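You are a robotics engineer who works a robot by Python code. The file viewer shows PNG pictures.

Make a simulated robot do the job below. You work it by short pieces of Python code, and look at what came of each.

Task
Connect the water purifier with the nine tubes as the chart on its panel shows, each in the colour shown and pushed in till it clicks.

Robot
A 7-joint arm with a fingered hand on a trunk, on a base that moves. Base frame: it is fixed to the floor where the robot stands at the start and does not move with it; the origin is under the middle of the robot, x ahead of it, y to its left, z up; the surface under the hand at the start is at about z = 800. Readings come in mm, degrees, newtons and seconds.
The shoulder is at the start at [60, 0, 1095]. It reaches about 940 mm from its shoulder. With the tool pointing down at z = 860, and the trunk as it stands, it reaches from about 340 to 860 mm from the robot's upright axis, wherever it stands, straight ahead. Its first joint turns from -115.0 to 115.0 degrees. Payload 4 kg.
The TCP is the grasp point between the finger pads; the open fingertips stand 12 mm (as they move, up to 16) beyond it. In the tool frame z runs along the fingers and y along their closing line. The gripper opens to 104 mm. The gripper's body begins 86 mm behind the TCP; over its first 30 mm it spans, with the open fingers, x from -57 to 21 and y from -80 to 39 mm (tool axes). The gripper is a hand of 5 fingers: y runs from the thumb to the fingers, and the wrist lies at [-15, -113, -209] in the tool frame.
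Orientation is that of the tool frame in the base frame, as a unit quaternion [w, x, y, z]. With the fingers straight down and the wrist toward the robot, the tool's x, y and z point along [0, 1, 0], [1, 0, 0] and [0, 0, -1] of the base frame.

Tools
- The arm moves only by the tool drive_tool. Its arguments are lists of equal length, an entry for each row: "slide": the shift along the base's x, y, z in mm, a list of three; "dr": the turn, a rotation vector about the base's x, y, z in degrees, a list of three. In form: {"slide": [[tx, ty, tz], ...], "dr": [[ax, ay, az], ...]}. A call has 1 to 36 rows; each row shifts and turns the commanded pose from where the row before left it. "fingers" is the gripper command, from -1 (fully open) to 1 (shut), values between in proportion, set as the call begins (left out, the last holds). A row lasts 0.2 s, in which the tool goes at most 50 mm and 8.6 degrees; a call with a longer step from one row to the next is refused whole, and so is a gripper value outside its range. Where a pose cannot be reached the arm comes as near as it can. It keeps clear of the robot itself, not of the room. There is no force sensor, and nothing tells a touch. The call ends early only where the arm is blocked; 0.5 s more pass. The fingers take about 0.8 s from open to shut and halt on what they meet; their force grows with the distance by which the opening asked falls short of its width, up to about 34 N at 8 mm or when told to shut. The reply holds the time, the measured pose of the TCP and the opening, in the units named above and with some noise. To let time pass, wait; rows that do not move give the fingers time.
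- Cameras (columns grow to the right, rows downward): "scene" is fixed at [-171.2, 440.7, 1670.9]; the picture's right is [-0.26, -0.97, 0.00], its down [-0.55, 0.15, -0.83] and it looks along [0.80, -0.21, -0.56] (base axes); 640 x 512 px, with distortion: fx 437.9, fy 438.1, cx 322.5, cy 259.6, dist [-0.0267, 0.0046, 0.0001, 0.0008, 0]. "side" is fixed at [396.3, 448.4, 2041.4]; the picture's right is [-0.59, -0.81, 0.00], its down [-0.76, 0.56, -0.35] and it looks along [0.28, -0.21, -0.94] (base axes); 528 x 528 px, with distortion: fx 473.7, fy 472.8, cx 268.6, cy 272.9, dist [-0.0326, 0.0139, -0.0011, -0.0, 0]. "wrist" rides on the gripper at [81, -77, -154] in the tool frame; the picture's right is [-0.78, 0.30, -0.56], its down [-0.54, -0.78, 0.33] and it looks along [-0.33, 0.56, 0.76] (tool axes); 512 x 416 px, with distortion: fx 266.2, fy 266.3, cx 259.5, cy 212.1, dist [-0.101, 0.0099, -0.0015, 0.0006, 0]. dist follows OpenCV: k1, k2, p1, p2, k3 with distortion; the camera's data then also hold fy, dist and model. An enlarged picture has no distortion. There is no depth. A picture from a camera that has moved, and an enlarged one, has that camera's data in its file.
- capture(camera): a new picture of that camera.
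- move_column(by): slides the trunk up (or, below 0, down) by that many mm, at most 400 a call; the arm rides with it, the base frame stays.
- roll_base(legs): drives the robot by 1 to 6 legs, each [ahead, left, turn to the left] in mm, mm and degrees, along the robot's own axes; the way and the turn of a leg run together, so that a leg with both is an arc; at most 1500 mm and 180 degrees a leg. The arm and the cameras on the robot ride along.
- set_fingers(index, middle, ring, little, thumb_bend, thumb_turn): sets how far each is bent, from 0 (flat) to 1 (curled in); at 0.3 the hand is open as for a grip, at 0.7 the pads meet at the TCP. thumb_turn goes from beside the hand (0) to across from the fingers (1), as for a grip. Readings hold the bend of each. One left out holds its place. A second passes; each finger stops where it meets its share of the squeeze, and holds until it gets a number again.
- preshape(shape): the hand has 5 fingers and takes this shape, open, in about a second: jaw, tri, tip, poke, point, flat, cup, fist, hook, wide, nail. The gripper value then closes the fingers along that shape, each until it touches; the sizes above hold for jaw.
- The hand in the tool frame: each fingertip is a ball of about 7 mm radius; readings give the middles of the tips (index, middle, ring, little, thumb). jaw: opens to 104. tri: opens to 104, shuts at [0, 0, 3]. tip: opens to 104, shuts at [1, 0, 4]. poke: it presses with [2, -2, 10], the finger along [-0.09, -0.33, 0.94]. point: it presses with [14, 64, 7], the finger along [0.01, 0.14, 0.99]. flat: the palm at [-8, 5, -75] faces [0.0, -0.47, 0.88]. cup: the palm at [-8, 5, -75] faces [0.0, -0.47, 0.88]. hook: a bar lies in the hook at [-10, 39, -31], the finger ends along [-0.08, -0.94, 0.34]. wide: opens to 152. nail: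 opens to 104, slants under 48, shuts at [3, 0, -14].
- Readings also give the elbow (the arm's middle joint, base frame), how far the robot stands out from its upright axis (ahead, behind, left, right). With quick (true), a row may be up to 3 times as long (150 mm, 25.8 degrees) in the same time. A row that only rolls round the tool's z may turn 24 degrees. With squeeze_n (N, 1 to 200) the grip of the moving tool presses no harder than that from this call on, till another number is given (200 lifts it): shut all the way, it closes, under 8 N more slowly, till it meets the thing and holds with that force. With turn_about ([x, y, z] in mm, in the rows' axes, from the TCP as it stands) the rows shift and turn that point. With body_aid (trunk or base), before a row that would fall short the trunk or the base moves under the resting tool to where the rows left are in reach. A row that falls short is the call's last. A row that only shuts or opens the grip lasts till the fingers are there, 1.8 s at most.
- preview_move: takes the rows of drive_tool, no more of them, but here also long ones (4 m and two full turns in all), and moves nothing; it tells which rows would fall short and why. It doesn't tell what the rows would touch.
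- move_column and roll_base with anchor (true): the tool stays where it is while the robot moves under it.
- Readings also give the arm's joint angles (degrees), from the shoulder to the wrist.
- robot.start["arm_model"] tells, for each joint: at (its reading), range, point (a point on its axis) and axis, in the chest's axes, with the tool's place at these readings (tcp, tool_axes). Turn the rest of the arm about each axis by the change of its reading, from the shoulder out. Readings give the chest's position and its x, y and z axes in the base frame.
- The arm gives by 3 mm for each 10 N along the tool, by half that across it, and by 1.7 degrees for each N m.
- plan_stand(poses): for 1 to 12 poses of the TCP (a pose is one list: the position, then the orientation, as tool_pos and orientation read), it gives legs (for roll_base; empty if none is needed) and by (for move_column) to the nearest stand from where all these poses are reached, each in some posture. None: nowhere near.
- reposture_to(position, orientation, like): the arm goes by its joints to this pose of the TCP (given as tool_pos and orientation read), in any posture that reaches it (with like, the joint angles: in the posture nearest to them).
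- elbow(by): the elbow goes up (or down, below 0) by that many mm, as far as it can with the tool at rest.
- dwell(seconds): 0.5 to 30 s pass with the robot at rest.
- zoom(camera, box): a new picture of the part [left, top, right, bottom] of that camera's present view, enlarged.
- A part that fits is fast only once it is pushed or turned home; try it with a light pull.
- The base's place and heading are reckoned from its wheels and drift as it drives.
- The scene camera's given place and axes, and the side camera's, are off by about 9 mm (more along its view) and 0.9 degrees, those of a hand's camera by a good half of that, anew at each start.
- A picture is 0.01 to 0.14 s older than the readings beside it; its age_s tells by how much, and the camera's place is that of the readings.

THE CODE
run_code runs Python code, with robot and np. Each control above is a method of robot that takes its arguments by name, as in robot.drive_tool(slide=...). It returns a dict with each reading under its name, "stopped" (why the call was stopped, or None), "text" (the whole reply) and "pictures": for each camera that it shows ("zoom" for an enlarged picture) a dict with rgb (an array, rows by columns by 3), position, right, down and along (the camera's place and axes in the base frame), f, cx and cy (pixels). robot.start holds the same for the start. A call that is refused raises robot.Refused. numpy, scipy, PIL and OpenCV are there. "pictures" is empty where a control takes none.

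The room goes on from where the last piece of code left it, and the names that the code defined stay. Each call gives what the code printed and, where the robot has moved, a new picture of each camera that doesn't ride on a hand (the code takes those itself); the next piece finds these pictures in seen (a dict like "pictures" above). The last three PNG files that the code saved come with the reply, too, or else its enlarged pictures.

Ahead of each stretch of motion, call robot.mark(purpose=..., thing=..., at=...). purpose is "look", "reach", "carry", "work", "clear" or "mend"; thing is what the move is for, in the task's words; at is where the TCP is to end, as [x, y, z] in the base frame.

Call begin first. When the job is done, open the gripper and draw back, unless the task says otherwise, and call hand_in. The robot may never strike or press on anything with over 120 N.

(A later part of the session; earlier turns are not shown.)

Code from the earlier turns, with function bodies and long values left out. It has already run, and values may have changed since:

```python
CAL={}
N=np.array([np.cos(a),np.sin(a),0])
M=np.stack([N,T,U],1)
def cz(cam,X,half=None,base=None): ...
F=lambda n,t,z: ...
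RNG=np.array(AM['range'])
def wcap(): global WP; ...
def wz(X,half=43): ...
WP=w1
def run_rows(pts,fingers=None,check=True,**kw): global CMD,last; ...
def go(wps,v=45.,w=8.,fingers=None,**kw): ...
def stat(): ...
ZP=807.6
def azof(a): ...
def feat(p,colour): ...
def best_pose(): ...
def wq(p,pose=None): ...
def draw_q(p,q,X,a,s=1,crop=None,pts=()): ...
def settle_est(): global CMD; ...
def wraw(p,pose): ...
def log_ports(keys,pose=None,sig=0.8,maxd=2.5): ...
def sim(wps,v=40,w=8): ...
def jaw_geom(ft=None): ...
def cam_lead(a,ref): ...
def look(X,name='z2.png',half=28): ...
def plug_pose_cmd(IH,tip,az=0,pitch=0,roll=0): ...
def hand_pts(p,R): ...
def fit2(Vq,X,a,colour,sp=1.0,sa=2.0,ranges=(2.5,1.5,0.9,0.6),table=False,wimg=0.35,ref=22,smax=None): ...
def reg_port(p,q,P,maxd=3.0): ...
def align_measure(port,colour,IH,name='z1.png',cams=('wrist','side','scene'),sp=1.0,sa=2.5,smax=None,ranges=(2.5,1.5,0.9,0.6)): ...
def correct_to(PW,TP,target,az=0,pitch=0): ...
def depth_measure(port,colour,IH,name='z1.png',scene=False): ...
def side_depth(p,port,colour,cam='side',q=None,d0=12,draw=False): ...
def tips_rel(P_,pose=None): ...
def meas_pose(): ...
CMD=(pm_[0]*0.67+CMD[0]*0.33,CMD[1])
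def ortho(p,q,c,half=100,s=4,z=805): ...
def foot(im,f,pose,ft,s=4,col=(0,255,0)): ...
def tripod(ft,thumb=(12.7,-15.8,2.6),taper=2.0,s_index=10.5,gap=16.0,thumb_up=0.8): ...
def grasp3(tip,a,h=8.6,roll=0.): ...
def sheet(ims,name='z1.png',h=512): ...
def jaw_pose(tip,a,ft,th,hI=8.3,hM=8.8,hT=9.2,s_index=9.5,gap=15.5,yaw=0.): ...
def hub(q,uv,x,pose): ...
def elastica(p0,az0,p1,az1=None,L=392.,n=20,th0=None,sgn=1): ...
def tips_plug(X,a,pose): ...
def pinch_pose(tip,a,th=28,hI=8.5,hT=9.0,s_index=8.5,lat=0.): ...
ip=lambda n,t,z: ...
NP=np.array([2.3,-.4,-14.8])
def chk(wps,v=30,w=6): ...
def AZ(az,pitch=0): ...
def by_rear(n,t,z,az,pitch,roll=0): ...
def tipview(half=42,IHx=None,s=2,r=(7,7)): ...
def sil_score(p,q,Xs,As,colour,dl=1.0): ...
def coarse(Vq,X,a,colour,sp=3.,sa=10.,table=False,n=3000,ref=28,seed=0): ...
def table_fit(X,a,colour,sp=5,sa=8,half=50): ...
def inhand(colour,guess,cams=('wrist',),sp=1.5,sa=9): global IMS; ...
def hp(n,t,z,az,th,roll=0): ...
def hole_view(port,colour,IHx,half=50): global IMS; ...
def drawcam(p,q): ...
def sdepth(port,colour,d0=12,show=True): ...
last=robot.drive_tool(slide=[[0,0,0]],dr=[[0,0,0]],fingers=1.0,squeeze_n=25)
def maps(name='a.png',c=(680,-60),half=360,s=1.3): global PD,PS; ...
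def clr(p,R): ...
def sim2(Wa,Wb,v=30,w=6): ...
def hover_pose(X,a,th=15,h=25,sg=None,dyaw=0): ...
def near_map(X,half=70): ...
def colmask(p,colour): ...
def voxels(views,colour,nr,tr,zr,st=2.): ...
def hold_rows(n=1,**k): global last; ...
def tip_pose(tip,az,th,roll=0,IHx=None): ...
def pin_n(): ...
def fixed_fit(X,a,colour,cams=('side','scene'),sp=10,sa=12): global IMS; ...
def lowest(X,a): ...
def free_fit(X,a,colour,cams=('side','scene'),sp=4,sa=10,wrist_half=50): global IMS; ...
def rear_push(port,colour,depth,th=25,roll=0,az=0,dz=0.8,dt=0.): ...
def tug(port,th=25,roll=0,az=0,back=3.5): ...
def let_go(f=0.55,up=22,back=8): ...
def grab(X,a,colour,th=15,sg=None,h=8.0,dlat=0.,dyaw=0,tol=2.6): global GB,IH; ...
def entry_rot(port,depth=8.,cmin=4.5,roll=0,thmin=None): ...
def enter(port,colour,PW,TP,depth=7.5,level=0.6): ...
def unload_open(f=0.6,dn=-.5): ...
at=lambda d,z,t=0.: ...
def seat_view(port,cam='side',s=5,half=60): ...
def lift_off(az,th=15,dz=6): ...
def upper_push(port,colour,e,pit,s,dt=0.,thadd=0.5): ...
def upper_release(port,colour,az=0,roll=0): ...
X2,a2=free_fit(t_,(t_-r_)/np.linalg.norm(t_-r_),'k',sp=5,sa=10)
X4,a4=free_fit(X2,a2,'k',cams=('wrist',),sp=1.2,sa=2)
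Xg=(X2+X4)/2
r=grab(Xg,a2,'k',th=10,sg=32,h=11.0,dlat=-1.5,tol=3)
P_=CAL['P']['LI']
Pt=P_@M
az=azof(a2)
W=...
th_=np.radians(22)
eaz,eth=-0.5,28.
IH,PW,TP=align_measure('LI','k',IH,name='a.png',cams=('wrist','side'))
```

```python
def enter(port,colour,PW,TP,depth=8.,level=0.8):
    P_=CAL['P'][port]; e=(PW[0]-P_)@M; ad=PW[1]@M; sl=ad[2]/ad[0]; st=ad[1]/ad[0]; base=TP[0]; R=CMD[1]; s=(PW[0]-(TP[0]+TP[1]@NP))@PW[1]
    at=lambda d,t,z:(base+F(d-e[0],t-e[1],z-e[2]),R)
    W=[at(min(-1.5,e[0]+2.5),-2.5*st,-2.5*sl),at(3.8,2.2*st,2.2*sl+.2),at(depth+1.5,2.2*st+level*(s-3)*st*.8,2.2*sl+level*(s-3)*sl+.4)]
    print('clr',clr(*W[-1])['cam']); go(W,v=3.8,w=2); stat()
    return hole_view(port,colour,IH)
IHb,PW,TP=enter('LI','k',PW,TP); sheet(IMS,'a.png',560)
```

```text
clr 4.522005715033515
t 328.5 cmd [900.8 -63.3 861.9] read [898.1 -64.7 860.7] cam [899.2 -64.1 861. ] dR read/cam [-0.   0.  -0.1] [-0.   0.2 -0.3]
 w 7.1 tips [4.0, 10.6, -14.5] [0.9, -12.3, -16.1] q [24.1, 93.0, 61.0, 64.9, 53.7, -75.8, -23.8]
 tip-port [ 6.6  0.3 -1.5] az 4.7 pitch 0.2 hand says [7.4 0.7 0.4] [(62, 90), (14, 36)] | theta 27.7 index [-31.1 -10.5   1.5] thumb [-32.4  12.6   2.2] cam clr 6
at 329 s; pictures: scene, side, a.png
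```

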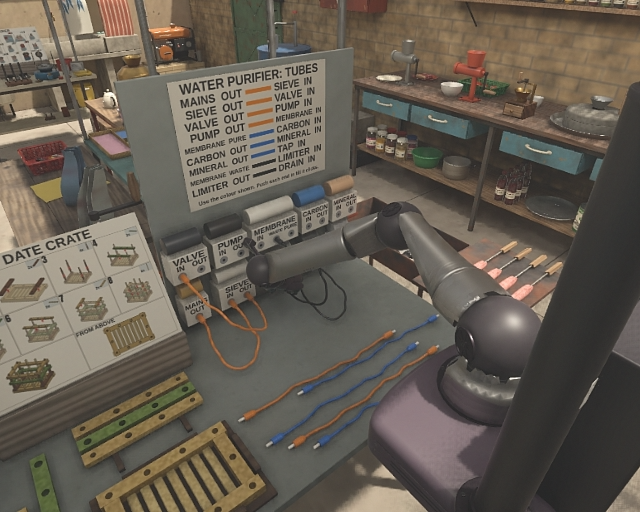

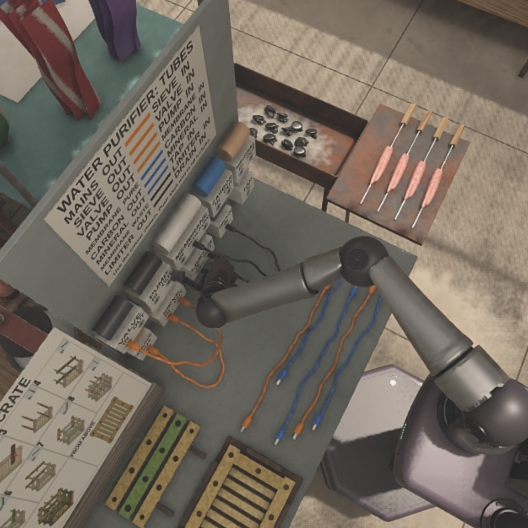

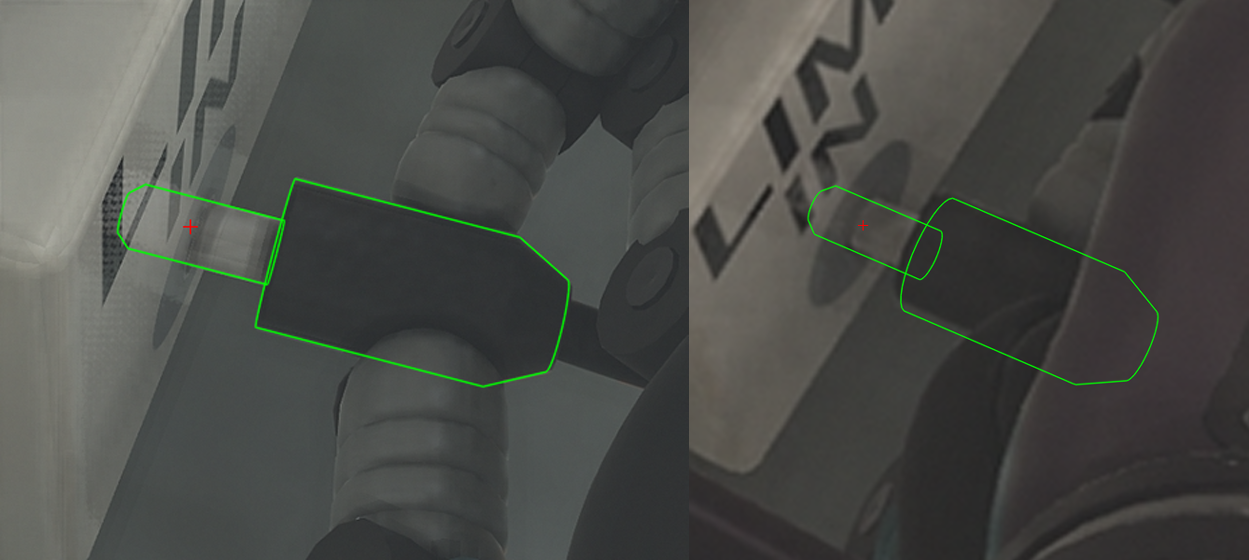

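```python
hold_rows(fingers=0.63)
d,ims=rear_push('LI','k',7.5,dt=-.3,az=0,dz=.3)
sheet(ims[:1]+seat_view('LI')[1:],'a.png',560)
```

```text
t 333.0 cmd [883.1 -63.  861.5] read [880.7 -64.8 863. ] cam [880.9 -63.9 862.7] dR read/cam [ 0.4 -0.3 -0.1] [ 0.3 -0.2 -0.2]
 w 0.4 tips [4.4, 4.9, -13.9] [2.2, -9.2, -16.2] q [25.8, 91.8, 61.1, 68.5, 55.7, -77.2, -25.0]
t 334.4 cmd [895.7 -63.  860.6] read [883.3 -64.5 862.2] cam [884.2 -63.1 861.3] dR read/cam [ 0.4 -0.2 -0.1] [ 0.4 -0.  -0.1]
 w 0.0 tips [4.7, 6.0, -12.7] [2.2, -9.2, -16.2] q [24.9, 92.3, 61.0, 66.5, 56.1, -76.7, -26.0]
[879.5 -63.5 876.1]
  side depth (array([16.8,  0.8, -0. ]), 0.1, [(27, 36)])
at 334 s; pictures: scene, side, a.png
```

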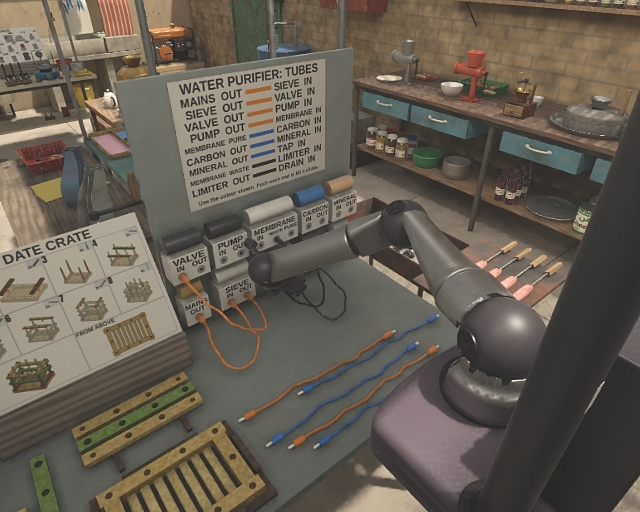

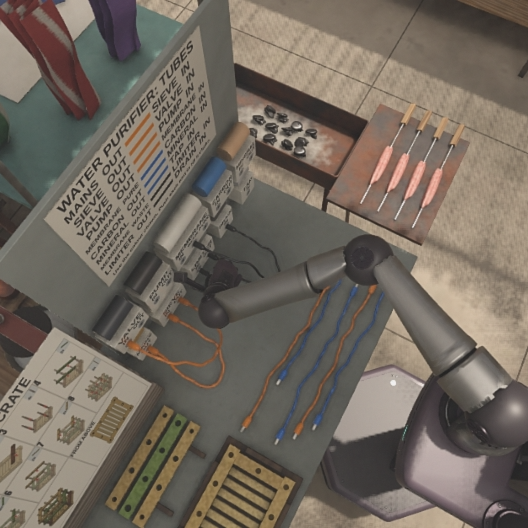

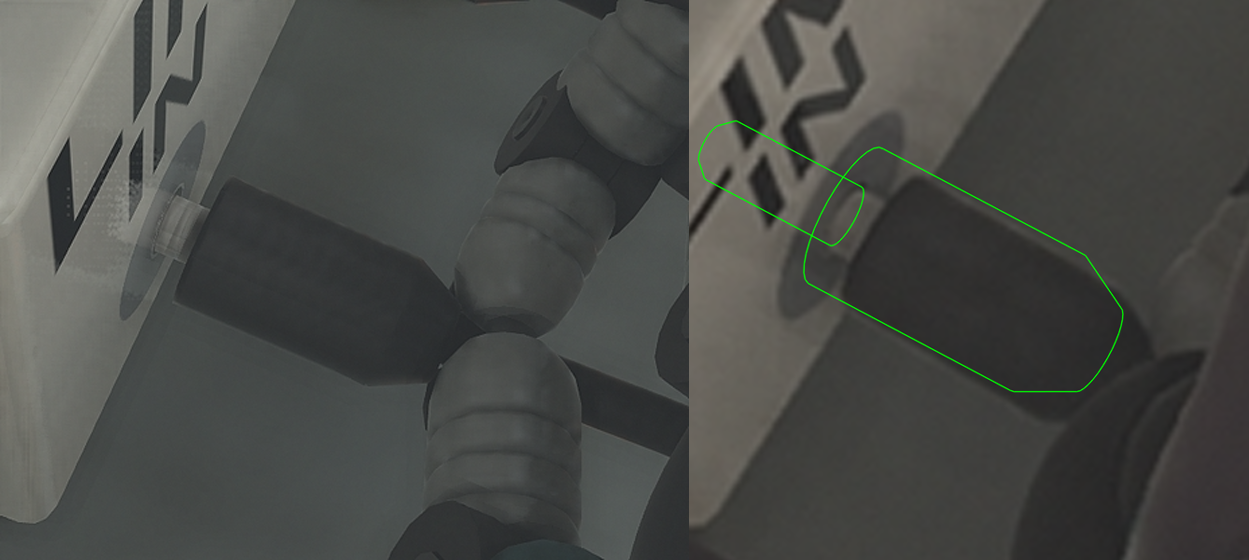

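```python
robot.mark(purpose='mend',thing='press black plug home in LIMITER IN',at=list(map(float,hp(891,Pt[1],872,0,25)[0])))
go([hp(879,-63,875,0,25)],v=7)
go([hp(880,-62.6,871.8,0,25)],v=4,fingers=0.7)
hold_rows(fingers=1.0,squeeze_n=25); stat(); print(pin_n()); i0=wz(P_-20*N,55)['rgb']
go([hp(887,-62.6,871.6,0,25)],v=3.5); stat(); print(pin_n())
sheet([i0,wz(P_-20*N,55)['rgb']]+seat_view('LI')[1:],'a.png',560)
```

```text
t 337.8 cmd [884.2 -63.  857.4] read [883.8 -64.  857.1] cam [884.8 -63.3 857.4] dR read/cam [ 0.3 -0.2 -0.1] [ 0.4 -0.2 -0.2]
 w 2.0 tips [3.7, 5.1, -14.4] [2.5, -12.1, -16.2] q [25.3, 92.3, 60.7, 67.4, 55.8, -76.5, -25.0]
[880.1 -63.3 871.6]
t 339.4 cmd [891.2 -63.  857.2] read [884.3 -63.  856.8] cam [886.7 -63.5 857.4] dR read/cam [ 0.3 -0.2 -0.1] [ 0.4 -0.2 -0.2]
 w 0.5 tips [3.7, 5.1, -14.4] [2.8, -11.1, -16.0] q [24.7, 92.5, 60.7, 66.2, 56.0, -76.3, -25.6]
[881.3 -62.9 871.5]
at 339 s; pictures: scene, side, a.png
```

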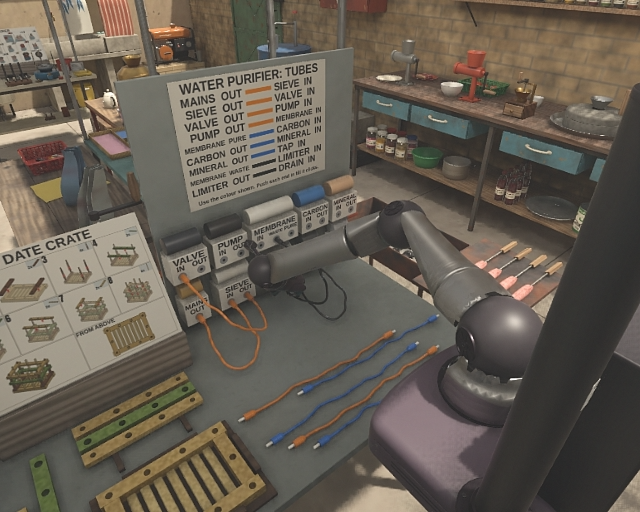

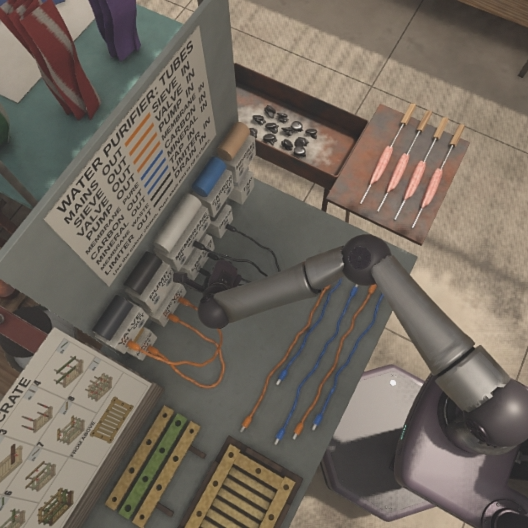

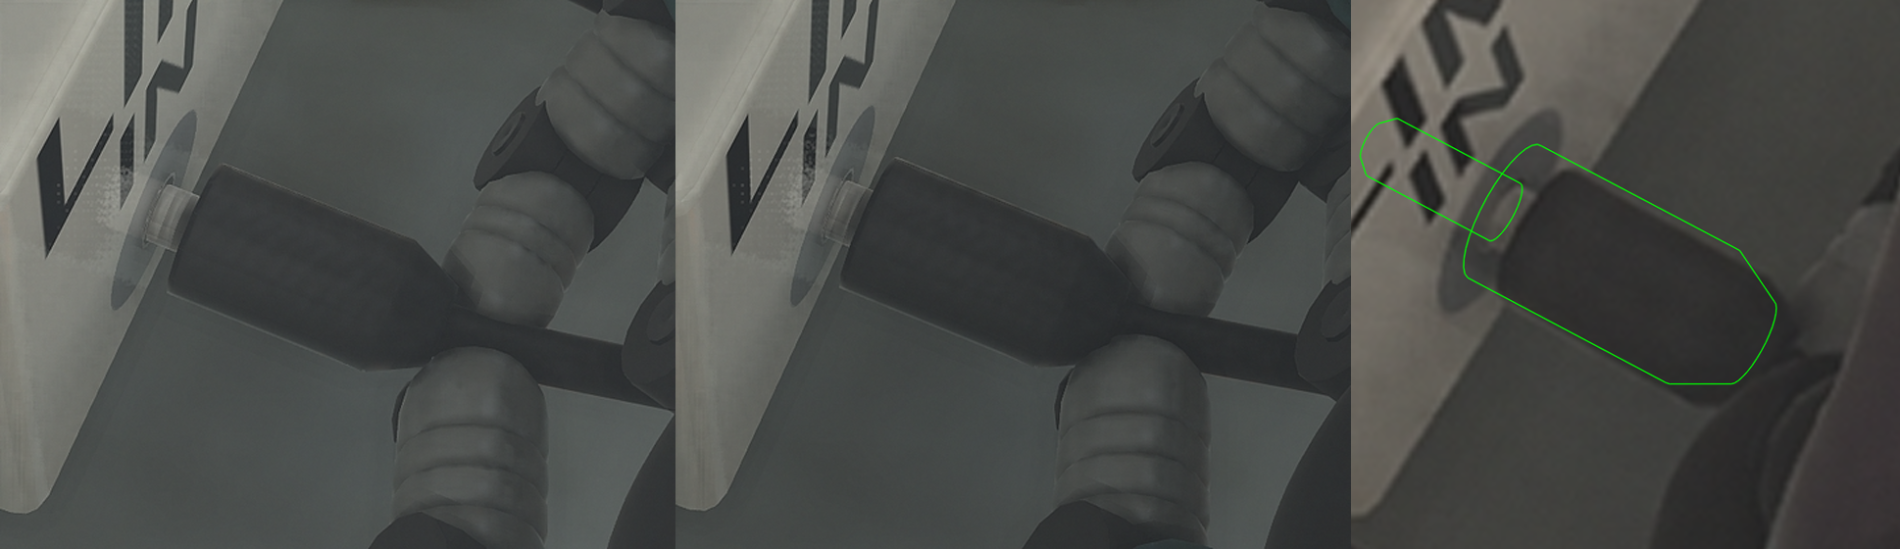

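```python
def wiggle(n,t,z,az,th,r=1.8,roll=0,k=6,ph=0):
    pts=[hp(n,t+r*np.sin(ph+2*np.pi*i/k),z+r*np.cos(ph+2*np.pi*i/k),az,th,roll) for i in range(k+1)]+[hp(n,t,z,az,th,roll)]
    run_rows(pts)
wiggle(888,-62.6,872.2,0,25,r=2.0); stat(); print(pin_n())
sheet([wz(P_-20*N,55)['rgb']]+seat_view('LI')[1:],'a.png',560)
```

```text
t 341.6 cmd [892.2 -63.  857.8] read [889.5 -65.5 857.7] cam [890.5 -64.  858.9] dR read/cam [ 0.3 -0.2 -0.1] [ 0.4 -0.2 -0.2]
 w 0.5 tips [3.7, 5.1, -14.4] [2.8, -11.1, -16.0] q [24.8, 92.7, 61.7, 65.9, 55.5, -76.8, -26.3]
[885.8 -64.5 872.7]
at 342 s; pictures: scene, side, a.png
```

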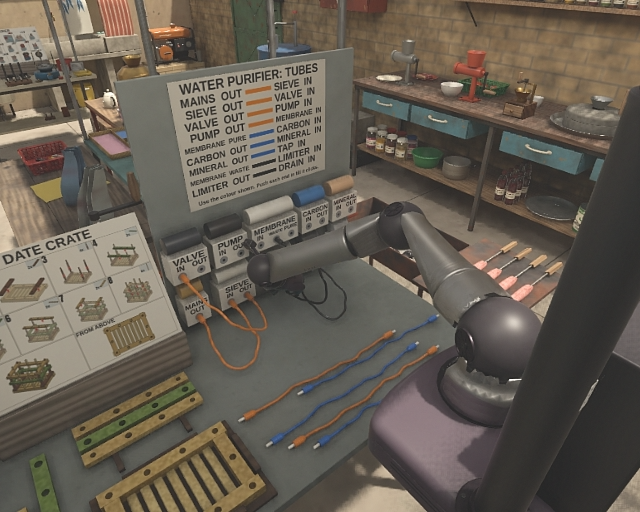

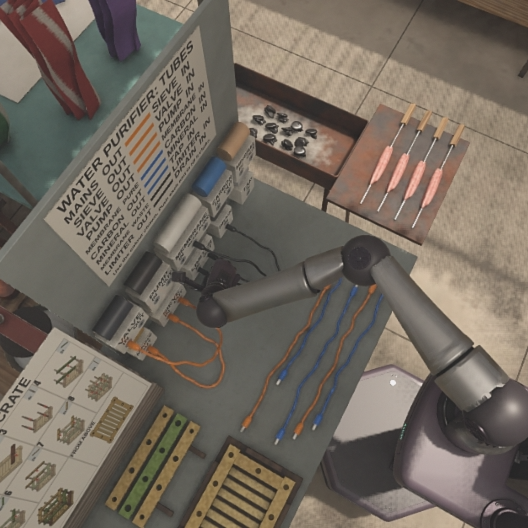

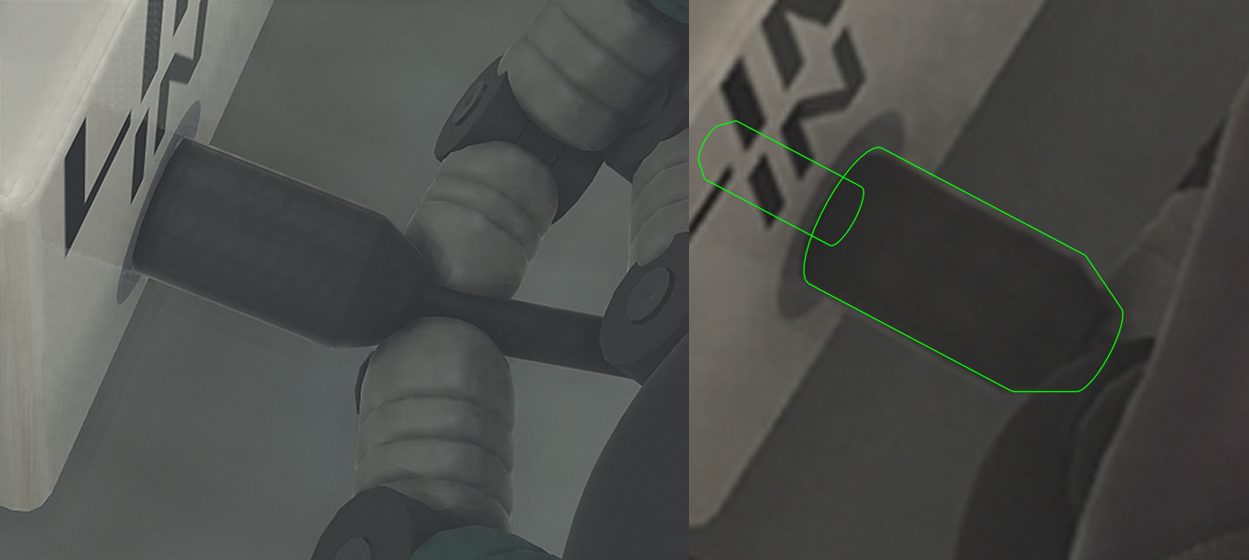

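```python
go([hp(891,-64.2,872.3,0,25)],v=3); stat(); print(pin_n())
tug('LI')
sheet([wz(P_-14*N,43)['rgb']]+seat_view('LI')[1:],'z1.png',560)
maps()
```

```text
t 342.3 cmd [895.2 -64.6 857.9] read [889.9 -65.4 858.1] cam [890.  -64.6 858. ] dR read/cam [ 0.3 -0.2 -0.1] [ 0.4 -0.2 -0.2]
 w 0.8 tips [3.7, 5.1, -14.4] [2.8, -11.1, -16.0] q [24.8, 92.9, 61.7, 65.4, 55.5, -76.6, -26.6]
[885.7 -64.7 872.4]
t 343.2 cmd [885.4 -64.6 857.9] read [885.9 -64.5 858. ] cam [887.4 -64.1 858.6] dR read/cam [ 0.4 -0.3  0.1] [ 0.4 -0.2 -0.2]
 w 0.3 tips [3.7, 5.1, -14.4] [2.8, -11.1, -16.0] q [25.4, 92.4, 61.5, 67.1, 55.3, -76.9, -25.7]
pulled [-3.3  0.7  0.2]
at 343 s; pictures: scene, side, z1.png, a.png
```

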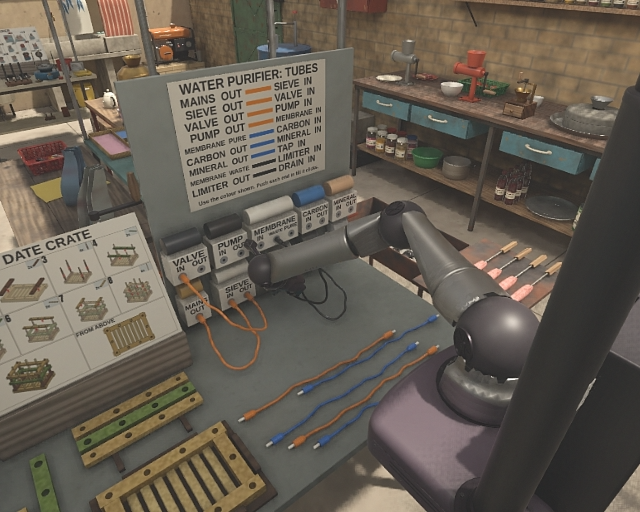

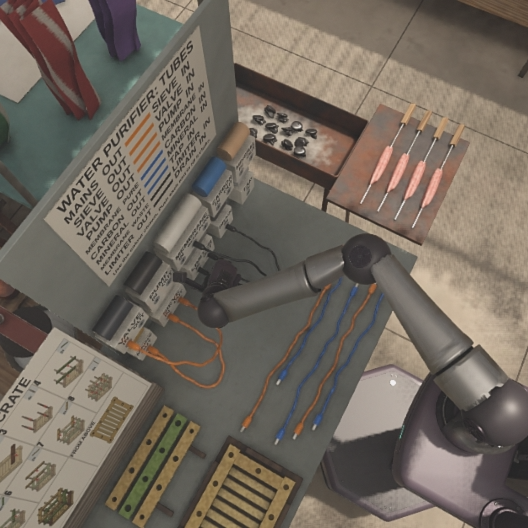

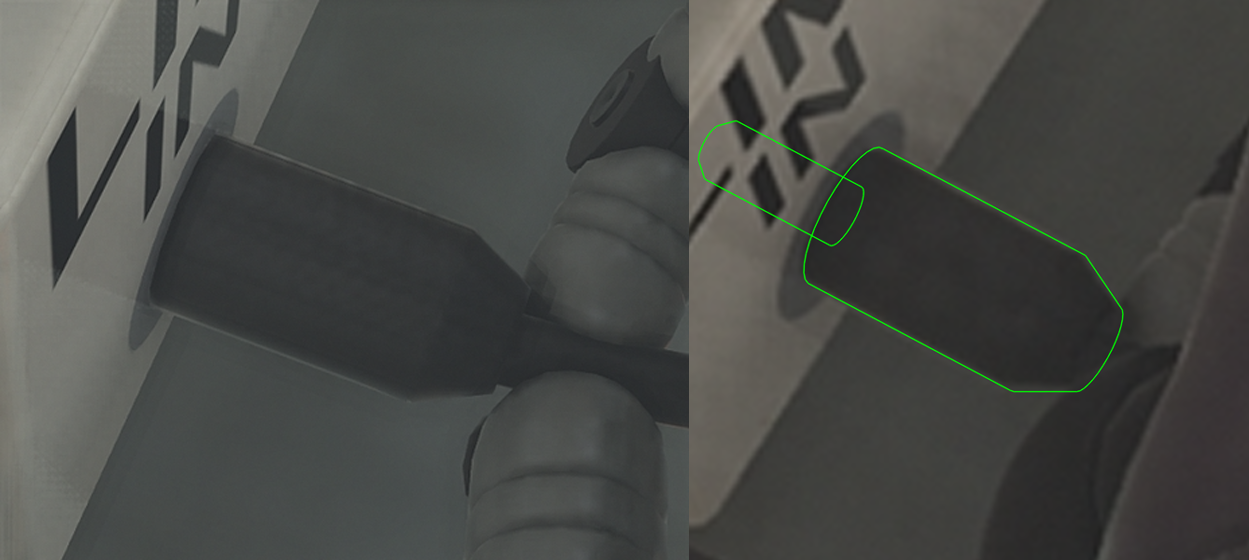

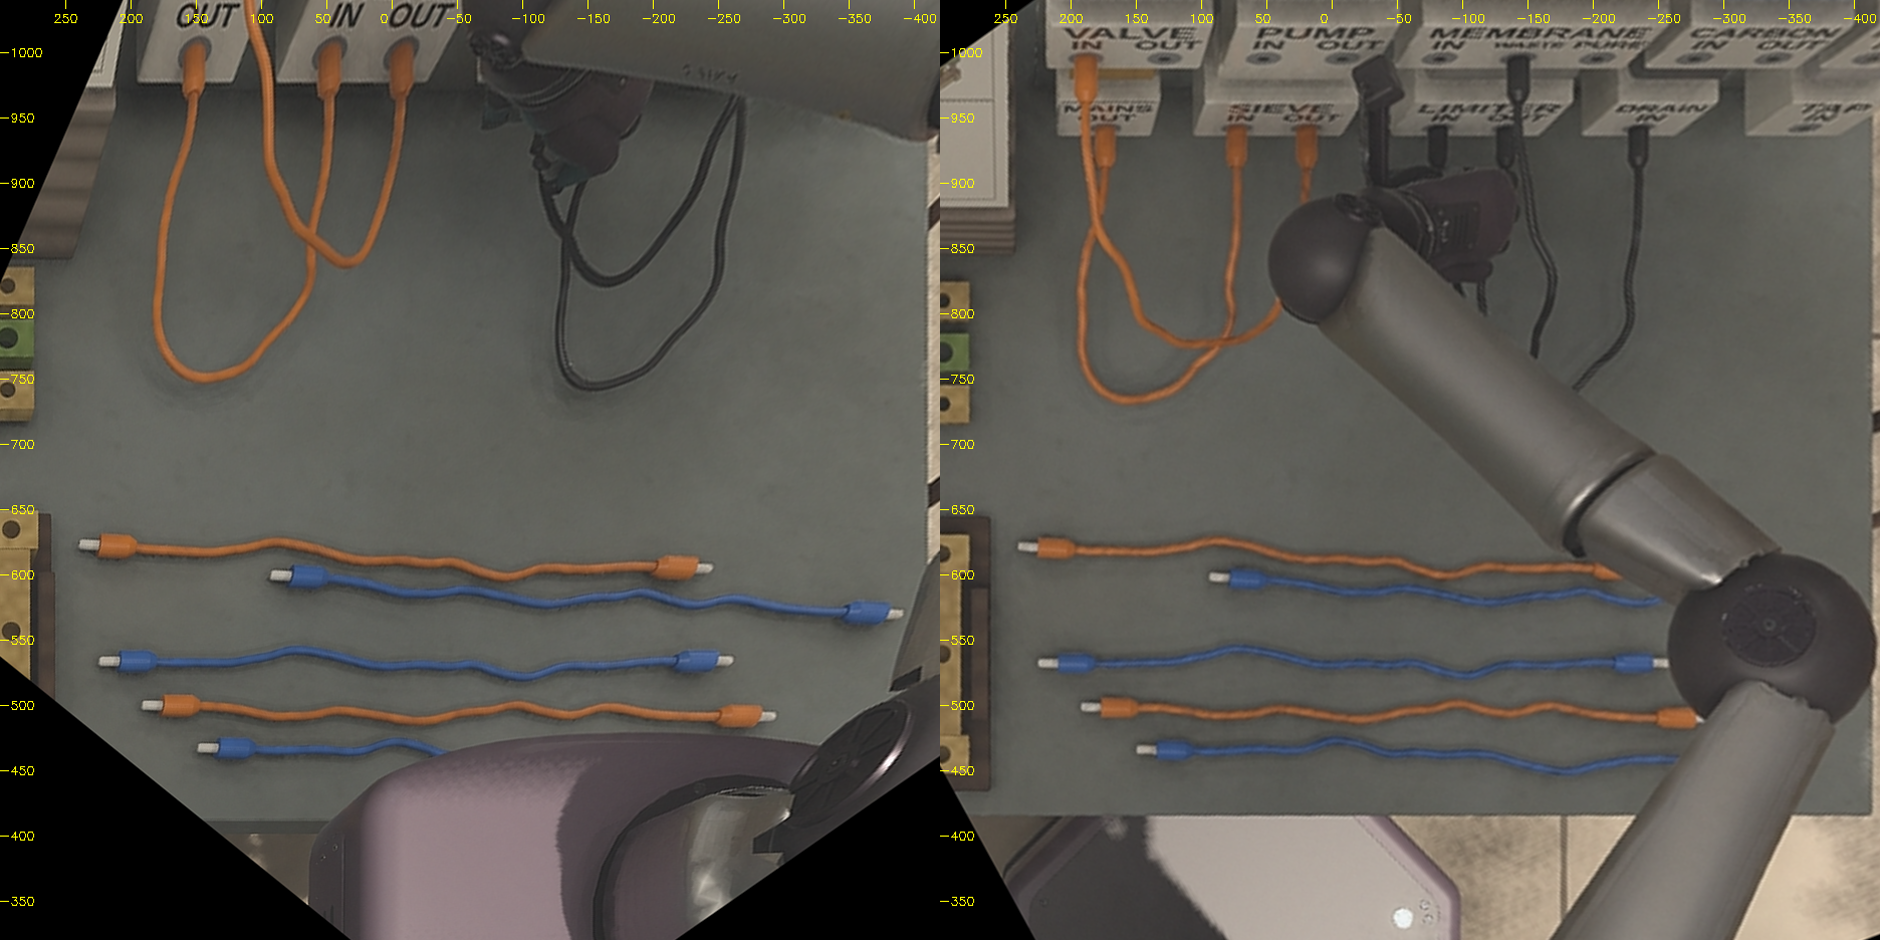

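```python
X2,a2=fixed_fit(F(621,240,ZP),AZ(87),'o',sp=3,sa=5)
g=(X2-31*a2)@M; az=azof(a2)
robot.mark(purpose='clear',thing='black tube at LIMITER IN',at=list(map(float,hp(877,-62,898,0,25)[0])))
w0=let_go(up=26)
W=[w0,hp(815,-42,918,10,24),hp(710,0,915,38,20),hp(635,130,880,74,16),hp(g[0],g[1]-5,848,az,15),hover_pose(X2,a2,h=30)]
Q=chk(W,40,8); print(Q[::3].round())
W2=[hover_pose(X2,a2,h=8),hp(624,206,840,az,18),hp(640,195,900,78,27),hp(680,178,970,58,32),hp(755,160,1020,32,29,4),hp(825,150,1022,11,22,8),hp(867,148,1013,0,17,10)]
print(sim2(W,W2,40,8)[len(Q)::2].round())
```

```text
plug [621.1 240.7 807.8] az 86.8 [(58, 58), (58, 62)] score 69
clearance {'cam': 14, 'wrist': 96, 'flange': 65, 'thumb': 43} end q [ 21.  89.  49. 115.  23. -59. -44.] min|J6| 59.0 margin [ 69.  64.  84.  28. 108.  36. 127.] maxstep 11.0
[[ 26.  91.  62.  69.  56. -79. -26.]
 [ 37.  83.  61.  98.  51. -77. -25.]
 [ 43.  78.  58. 116.  42. -70. -30.]
 [ 39.  79.  54. 124.  32. -65. -36.]
 [ 26.  84.  52. 121.  27. -62. -43.]]
[[ 20.  92.  48. 113.  21. -59. -43.]
 [ 28.  87.  54. 120.  22. -58. -40.]
 [ 32.  84.  62. 123.  28. -65. -33.]
 [ 31.  81.  69. 121.  38. -74. -28.]
 [ 27.  79.  76. 111.  51. -83. -27.]
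 [ 21.  80.  78.  97.  60. -89. -26.]
 [ 14.  82.  79.  78.  67. -94. -28.]
 [  6.  85.  80.  58.  71. -97. -32.]]
at 344 s; pictures: scene, side, 1063_zoom.png, 1064_zoom.png
```

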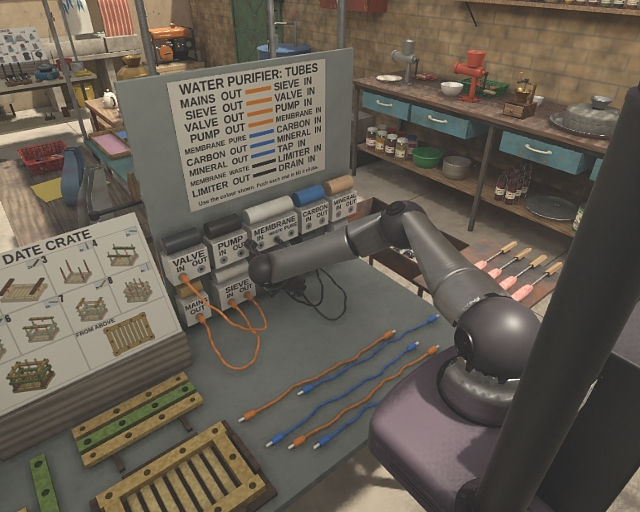

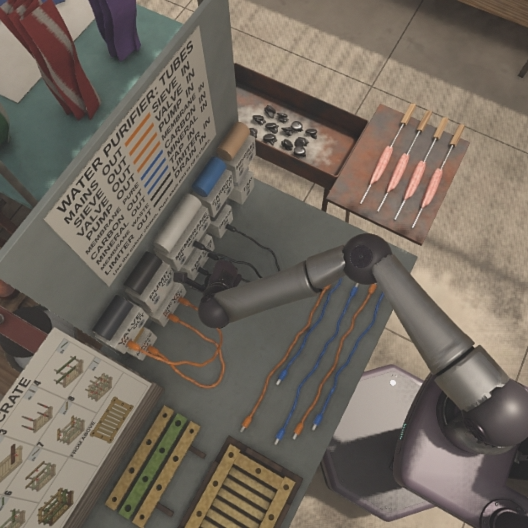

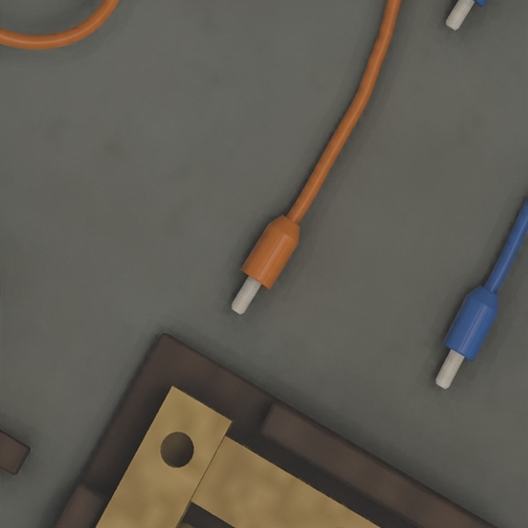

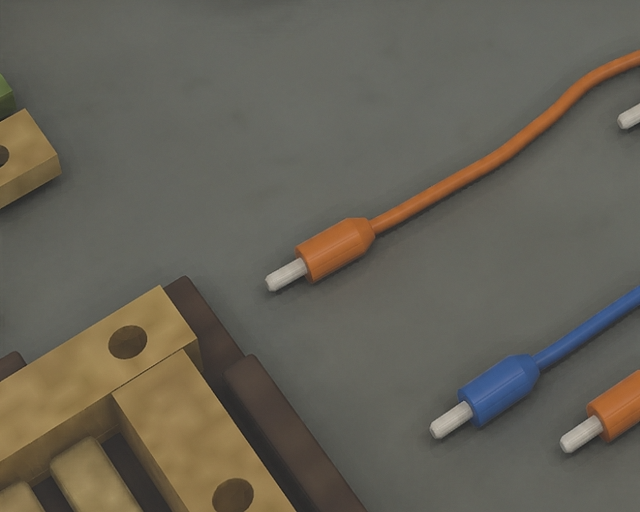

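```python
print(RNG.T, last['elbow'], np.array(last['elbow'])@M)
W3=[hp(902,148,1016,0,15,10),hp(883,148,1020,0,24,10),hp(868,146,1042,-2,24,8),hp(790,70,1030,-35,20),hp(700,-40,930,-85,14),hp(660,-95,835,-115,10),hp(660,-95,811,-115,10),hp(680,-70,880,-100,20),hp(730,-10,970,-65,28),hp(810,55,1012,-25,24),hp(902,85,1016,0,15)]
Q=sim2(W+W2,W3,40,8); print(Q[len(Q)//2::3].round())
```

```text
[[-112.  -18. -147.    2. -164. -115. -172.]
 [ 112.  155.  147.  152.  164.  115.  172.]] [553.8, 91.4, 1203.5] [ 540.2 -152.5 1203.5]
[[   6.   82.   79.   62.   70. -103.  -20.]
 [   9.   83.   78.   63.   79. -115.   -3.]
 [  15.   82.   71.   65.   98. -115.   16.]
 [  25.   88.   71.   65.  106. -112.   32.]
 [  37.   95.   71.   66.  110. -105.   45.]
 [  37.  100.   68.   61.  109. -101.   48.]
 [  26.   91.   67.   64.  105. -111.   43.]
 [  17.   84.   66.   67.   97. -115.   31.]
 [  12.   80.   65.   69.   89. -111.   11.]
 [   9.   78.   64.   65.   82. -102.  -13.]
 [   3.   80.   64.   48.   79.  -93.  -42.]]
at 344 s; pictures: none, as the robot has not moved
```

```python
robot.mark(purpose='reach',thing='third orange tube, left end',at=list(map(float,hp(*g,az,15)[0])))
go(W,v=40,w=8,fingers=0.54); print(last['joint angles'],np.array(last['elbow'])@M)
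last=robot.elbow(by=110); print(last['stopped'],last['joint angles'],np.array(last['elbow'])@M); stat()
print(sim2(W2,W3,40,8)[::3].round())
X2,a2,img=table_fit(X2,a2,'o',sp=2.5,sa=4)
sheet([img,WP['rgb']],'a.png',560)
```

```text
[20.8, 88.9, 48.8, 115.4, 23.2, -59.0, -43.6] [ 552.5 -124.3 1225.4]
None [-1.7, 71.5, 26.5, 115.4, 21.5, -47.9, -10.8] [ 556.3    7.5 1331.1]
t 349.3 cmd [619.8 211.3 815.1] read [619.4 211.  815.6] cam [621.6 212.5 814.6] dR read/cam [ 0.2  0.4 -0.2] [ 0.2  0.4 -0.3]
 w 23.9 tips [2.2, 19.2, -13.5] [1.5, -20.1, -14.8] q [-1.7, 71.5, 26.5, 115.4, 21.5, -47.9, -10.8]
[[ -2.  75.  26. 113.  19. -49. -10.]
 [ 10.  63.  34. 122.  18. -48.  -0.]
 [  9.  53.  39. 121.  44. -51.   2.]
 [  5.  50.  40. 105.  77. -54. -11.]
 [  1.  60.  42.  79.  99. -68. -25.]
 [ -5.  71.  42.  51. 107. -79. -37.]
 [ -5.  64.  40.  63. 106. -82. -19.]
 [ -3.  65.  37.  63. 115. -95.  -6.]
 [  4.  67.  37.  65. 126. -98.   9.]
 [ 13.  72.  36.  65. 136. -94.  22.]
 [ 23.  78.  34.  66. 143. -87.  31.]
 [ 23.  85.  32.  60. 145. -84.  35.]
 [ 12.  75.  31.  64. 137. -93.  32.]
 [  3.  69.  31.  67. 126. -95.  23.]
 [ -1.  66.  33.  69. 117. -92.   6.]
 [ -2.  66.  34.  65. 108. -86. -15.]
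 [ -4.  72.  36.  48. 104. -81. -42.]]
plug [620.6 240.1 807.6] az 86.8 [(111, 137)] score 32 was [621.1 240.7 807.6] 86.8
at 349 s; pictures: scene, side, a.png
```

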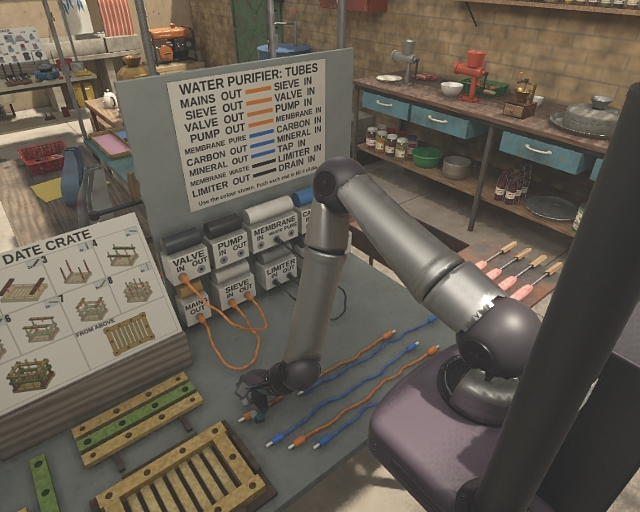

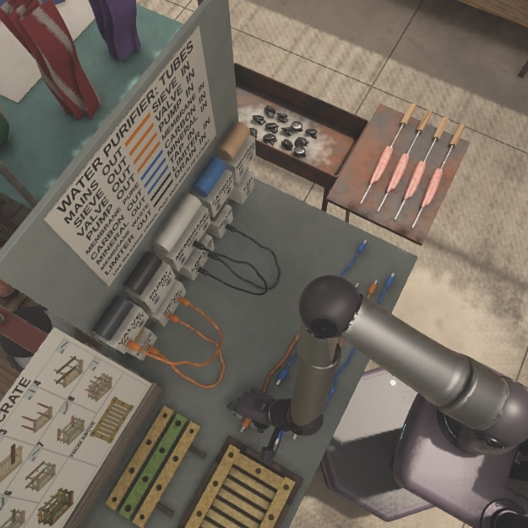

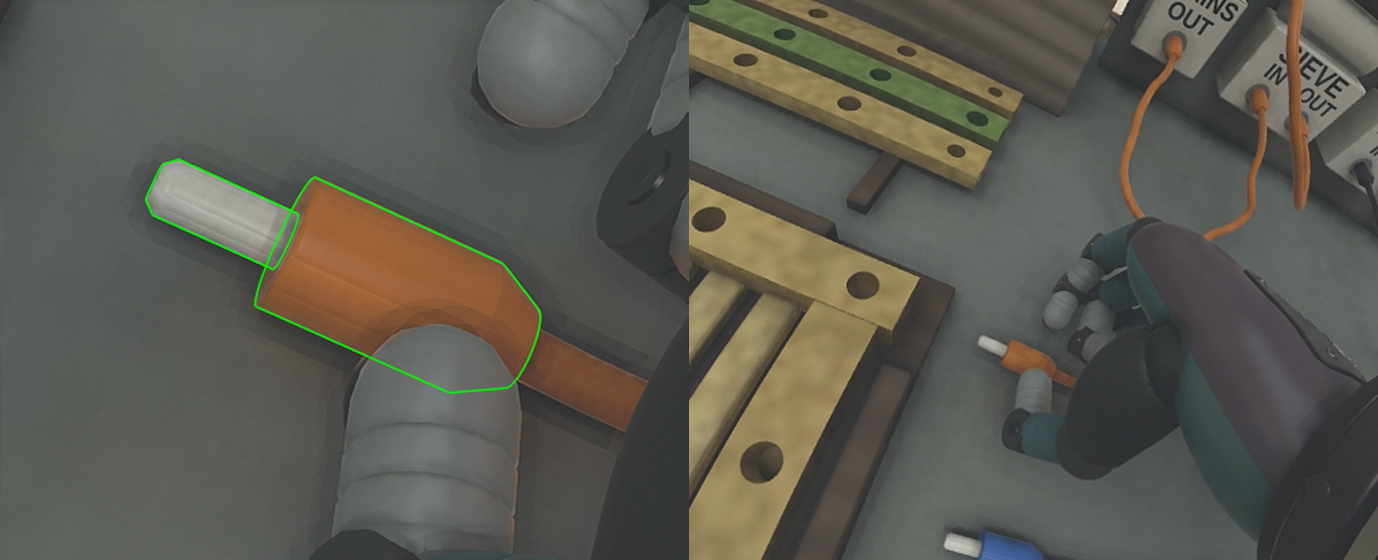

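```python
import inspect, time
print(X2,a2, X2@M)
stat()
```

```text
[459.8 481.  807.6] [-0.4  0.9  0. ] [620.6 240.1 807.6]
t 349.3 cmd [619.8 211.3 815.1] read [619.4 211.  815.6] cam [621.6 212.5 814.6] dR read/cam [ 0.2  0.4 -0.2] [ 0.2  0.4 -0.3]
 w 23.9 tips [2.2, 19.2, -13.5] [1.5, -20.1, -14.8] q [-1.7, 71.5, 26.5, 115.4, 21.5, -47.9, -10.8]
at 349 s; pictures: none, as the robot has not moved
```

```python
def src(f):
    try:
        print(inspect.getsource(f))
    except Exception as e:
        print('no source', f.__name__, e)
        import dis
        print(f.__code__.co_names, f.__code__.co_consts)
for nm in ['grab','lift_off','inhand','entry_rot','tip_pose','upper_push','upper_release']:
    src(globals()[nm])
```

```text
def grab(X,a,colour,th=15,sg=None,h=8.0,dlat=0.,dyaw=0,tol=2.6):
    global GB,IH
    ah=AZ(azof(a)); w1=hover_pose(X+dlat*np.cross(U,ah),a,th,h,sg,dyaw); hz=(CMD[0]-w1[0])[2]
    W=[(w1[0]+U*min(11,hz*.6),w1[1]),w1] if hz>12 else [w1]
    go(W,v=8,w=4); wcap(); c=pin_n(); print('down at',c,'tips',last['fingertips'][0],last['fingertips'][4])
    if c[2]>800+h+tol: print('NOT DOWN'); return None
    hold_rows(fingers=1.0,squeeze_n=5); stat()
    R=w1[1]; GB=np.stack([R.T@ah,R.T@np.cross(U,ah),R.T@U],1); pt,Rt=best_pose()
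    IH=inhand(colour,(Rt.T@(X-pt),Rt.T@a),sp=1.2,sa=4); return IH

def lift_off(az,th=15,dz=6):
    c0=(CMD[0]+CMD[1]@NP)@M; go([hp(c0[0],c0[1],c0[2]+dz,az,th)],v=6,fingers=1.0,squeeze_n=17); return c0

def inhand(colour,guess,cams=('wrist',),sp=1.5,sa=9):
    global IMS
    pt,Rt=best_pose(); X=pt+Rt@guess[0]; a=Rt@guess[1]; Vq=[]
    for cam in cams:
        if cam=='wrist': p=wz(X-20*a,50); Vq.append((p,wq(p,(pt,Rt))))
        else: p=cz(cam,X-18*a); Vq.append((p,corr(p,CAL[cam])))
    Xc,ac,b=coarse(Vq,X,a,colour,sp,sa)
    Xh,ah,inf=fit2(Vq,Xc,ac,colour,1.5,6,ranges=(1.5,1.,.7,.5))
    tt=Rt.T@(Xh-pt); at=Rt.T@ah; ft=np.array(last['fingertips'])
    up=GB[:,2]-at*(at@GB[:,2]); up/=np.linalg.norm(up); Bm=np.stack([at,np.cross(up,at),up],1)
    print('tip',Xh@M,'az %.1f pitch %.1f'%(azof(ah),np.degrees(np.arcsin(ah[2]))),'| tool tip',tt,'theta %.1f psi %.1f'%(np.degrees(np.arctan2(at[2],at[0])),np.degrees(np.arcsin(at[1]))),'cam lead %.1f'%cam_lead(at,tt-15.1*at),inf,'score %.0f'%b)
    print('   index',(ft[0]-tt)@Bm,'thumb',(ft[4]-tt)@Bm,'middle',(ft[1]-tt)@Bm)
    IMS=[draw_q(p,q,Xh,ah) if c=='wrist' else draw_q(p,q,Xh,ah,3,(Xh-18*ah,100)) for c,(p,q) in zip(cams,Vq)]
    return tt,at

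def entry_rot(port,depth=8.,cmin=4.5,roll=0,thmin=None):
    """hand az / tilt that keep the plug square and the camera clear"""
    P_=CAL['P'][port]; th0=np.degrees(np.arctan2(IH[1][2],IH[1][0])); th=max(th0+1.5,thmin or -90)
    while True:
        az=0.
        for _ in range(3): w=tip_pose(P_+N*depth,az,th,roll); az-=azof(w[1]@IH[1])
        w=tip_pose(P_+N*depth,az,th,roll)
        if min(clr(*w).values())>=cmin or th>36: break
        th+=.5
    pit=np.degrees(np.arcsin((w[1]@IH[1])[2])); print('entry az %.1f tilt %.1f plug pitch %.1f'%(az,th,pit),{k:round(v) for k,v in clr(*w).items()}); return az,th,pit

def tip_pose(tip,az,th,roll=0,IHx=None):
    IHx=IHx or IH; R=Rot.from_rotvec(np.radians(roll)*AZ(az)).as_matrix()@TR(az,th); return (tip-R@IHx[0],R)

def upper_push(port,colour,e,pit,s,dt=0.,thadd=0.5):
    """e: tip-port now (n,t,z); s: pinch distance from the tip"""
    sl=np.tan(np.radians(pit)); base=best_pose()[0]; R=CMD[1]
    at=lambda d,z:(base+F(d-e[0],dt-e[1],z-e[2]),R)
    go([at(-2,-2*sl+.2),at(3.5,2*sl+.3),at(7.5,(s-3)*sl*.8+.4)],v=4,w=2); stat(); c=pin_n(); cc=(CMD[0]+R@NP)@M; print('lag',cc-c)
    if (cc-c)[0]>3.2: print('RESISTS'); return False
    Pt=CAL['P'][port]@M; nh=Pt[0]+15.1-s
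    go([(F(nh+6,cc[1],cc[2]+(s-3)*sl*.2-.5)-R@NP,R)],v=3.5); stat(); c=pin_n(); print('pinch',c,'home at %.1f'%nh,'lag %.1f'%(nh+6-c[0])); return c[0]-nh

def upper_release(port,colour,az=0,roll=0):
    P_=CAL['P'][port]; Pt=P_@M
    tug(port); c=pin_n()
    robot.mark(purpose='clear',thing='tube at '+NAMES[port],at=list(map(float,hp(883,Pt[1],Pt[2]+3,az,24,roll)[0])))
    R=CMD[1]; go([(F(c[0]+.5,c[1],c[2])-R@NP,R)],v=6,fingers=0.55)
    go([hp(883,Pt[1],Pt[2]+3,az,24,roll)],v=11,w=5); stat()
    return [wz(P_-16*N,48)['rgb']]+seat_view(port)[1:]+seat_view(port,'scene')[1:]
at 349 s; pictures: none, as the robot has not moved
```

```python
maps()
```

```text
at 349 s; pictures: a.png
```

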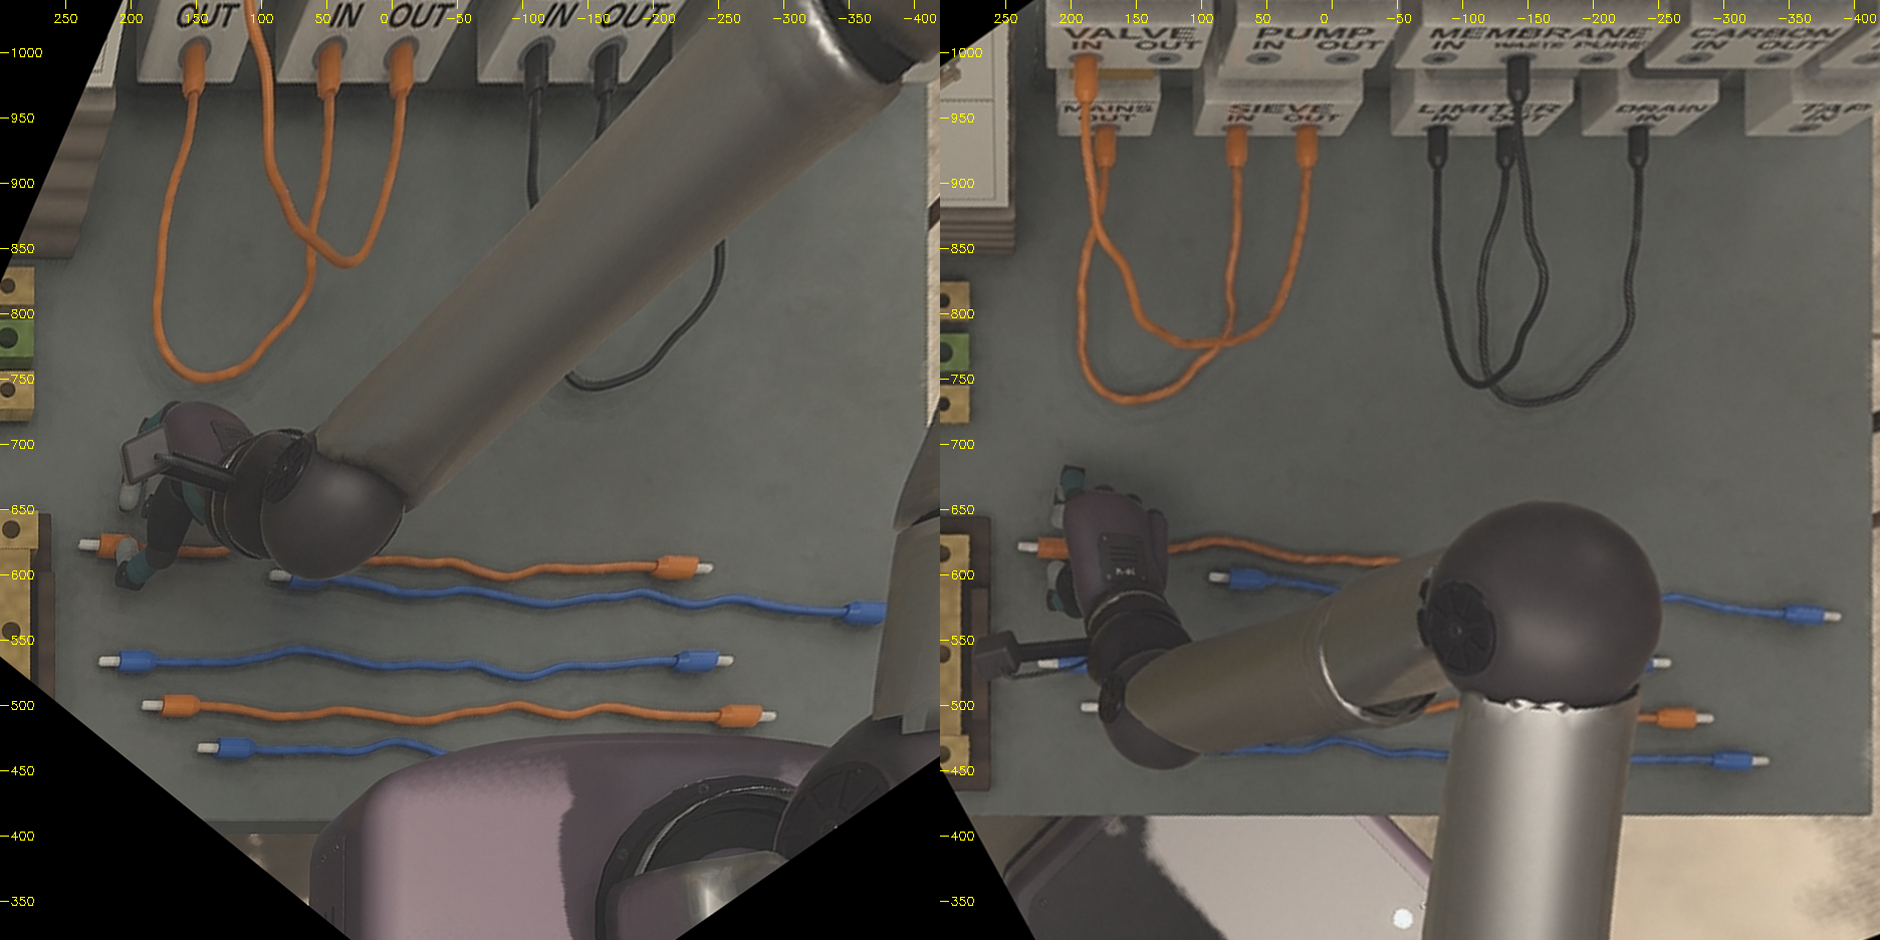

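```python
wcap()
X2,a2,img=table_fit(X2,a2,'o',2,3)
az=azof(a2)
robot.mark(purpose='reach',thing='orange tube (VALVE OUT to PUMP IN), left plug',at=list(map(float,hover_pose(X2,a2,15,7.8,32)[0])))
r=grab(X2,a2,'o',sg=32,h=7.8)
sheet([img]+IMS,'a.png',500)
```

```text
plug [620.6 240.1 807.6] az 87.0 [(111, 137)] score 32 was [620.6 240.1 807.6] 86.8
down at [619.1 207.6 808.4] tips [2.2, 19.2, -13.5] [1.5, -20.1, -14.8]
t 352.1 cmd [619.4 209.7 792.9] read [618.9 208.6 794.1] cam [620.2 210.1 792.6] dR read/cam [ 0.1  0.2 -0.4] [ 0.   0.3 -0.6]
 w 10.7 tips [4.0, 10.9, -14.5] [3.2, -14.0, -14.8] q [-1.8, 75.2, 25.6, 113.2, 19.3, -49.0, -10.1]
tip [620.4 240.6 807.3] az 88.2 pitch 0.2 | tool tip [33.8 -1.  -5.5] theta 14.8 psi -1.5 cam lead 43.7 [(120, 141)] score 33
   index [-31.4 -11.1   1.1] thumb [-31.6  13.8   1.2] middle [-52.7   3.8  35.1]
at 352 s; pictures: scene, side, a.png
```

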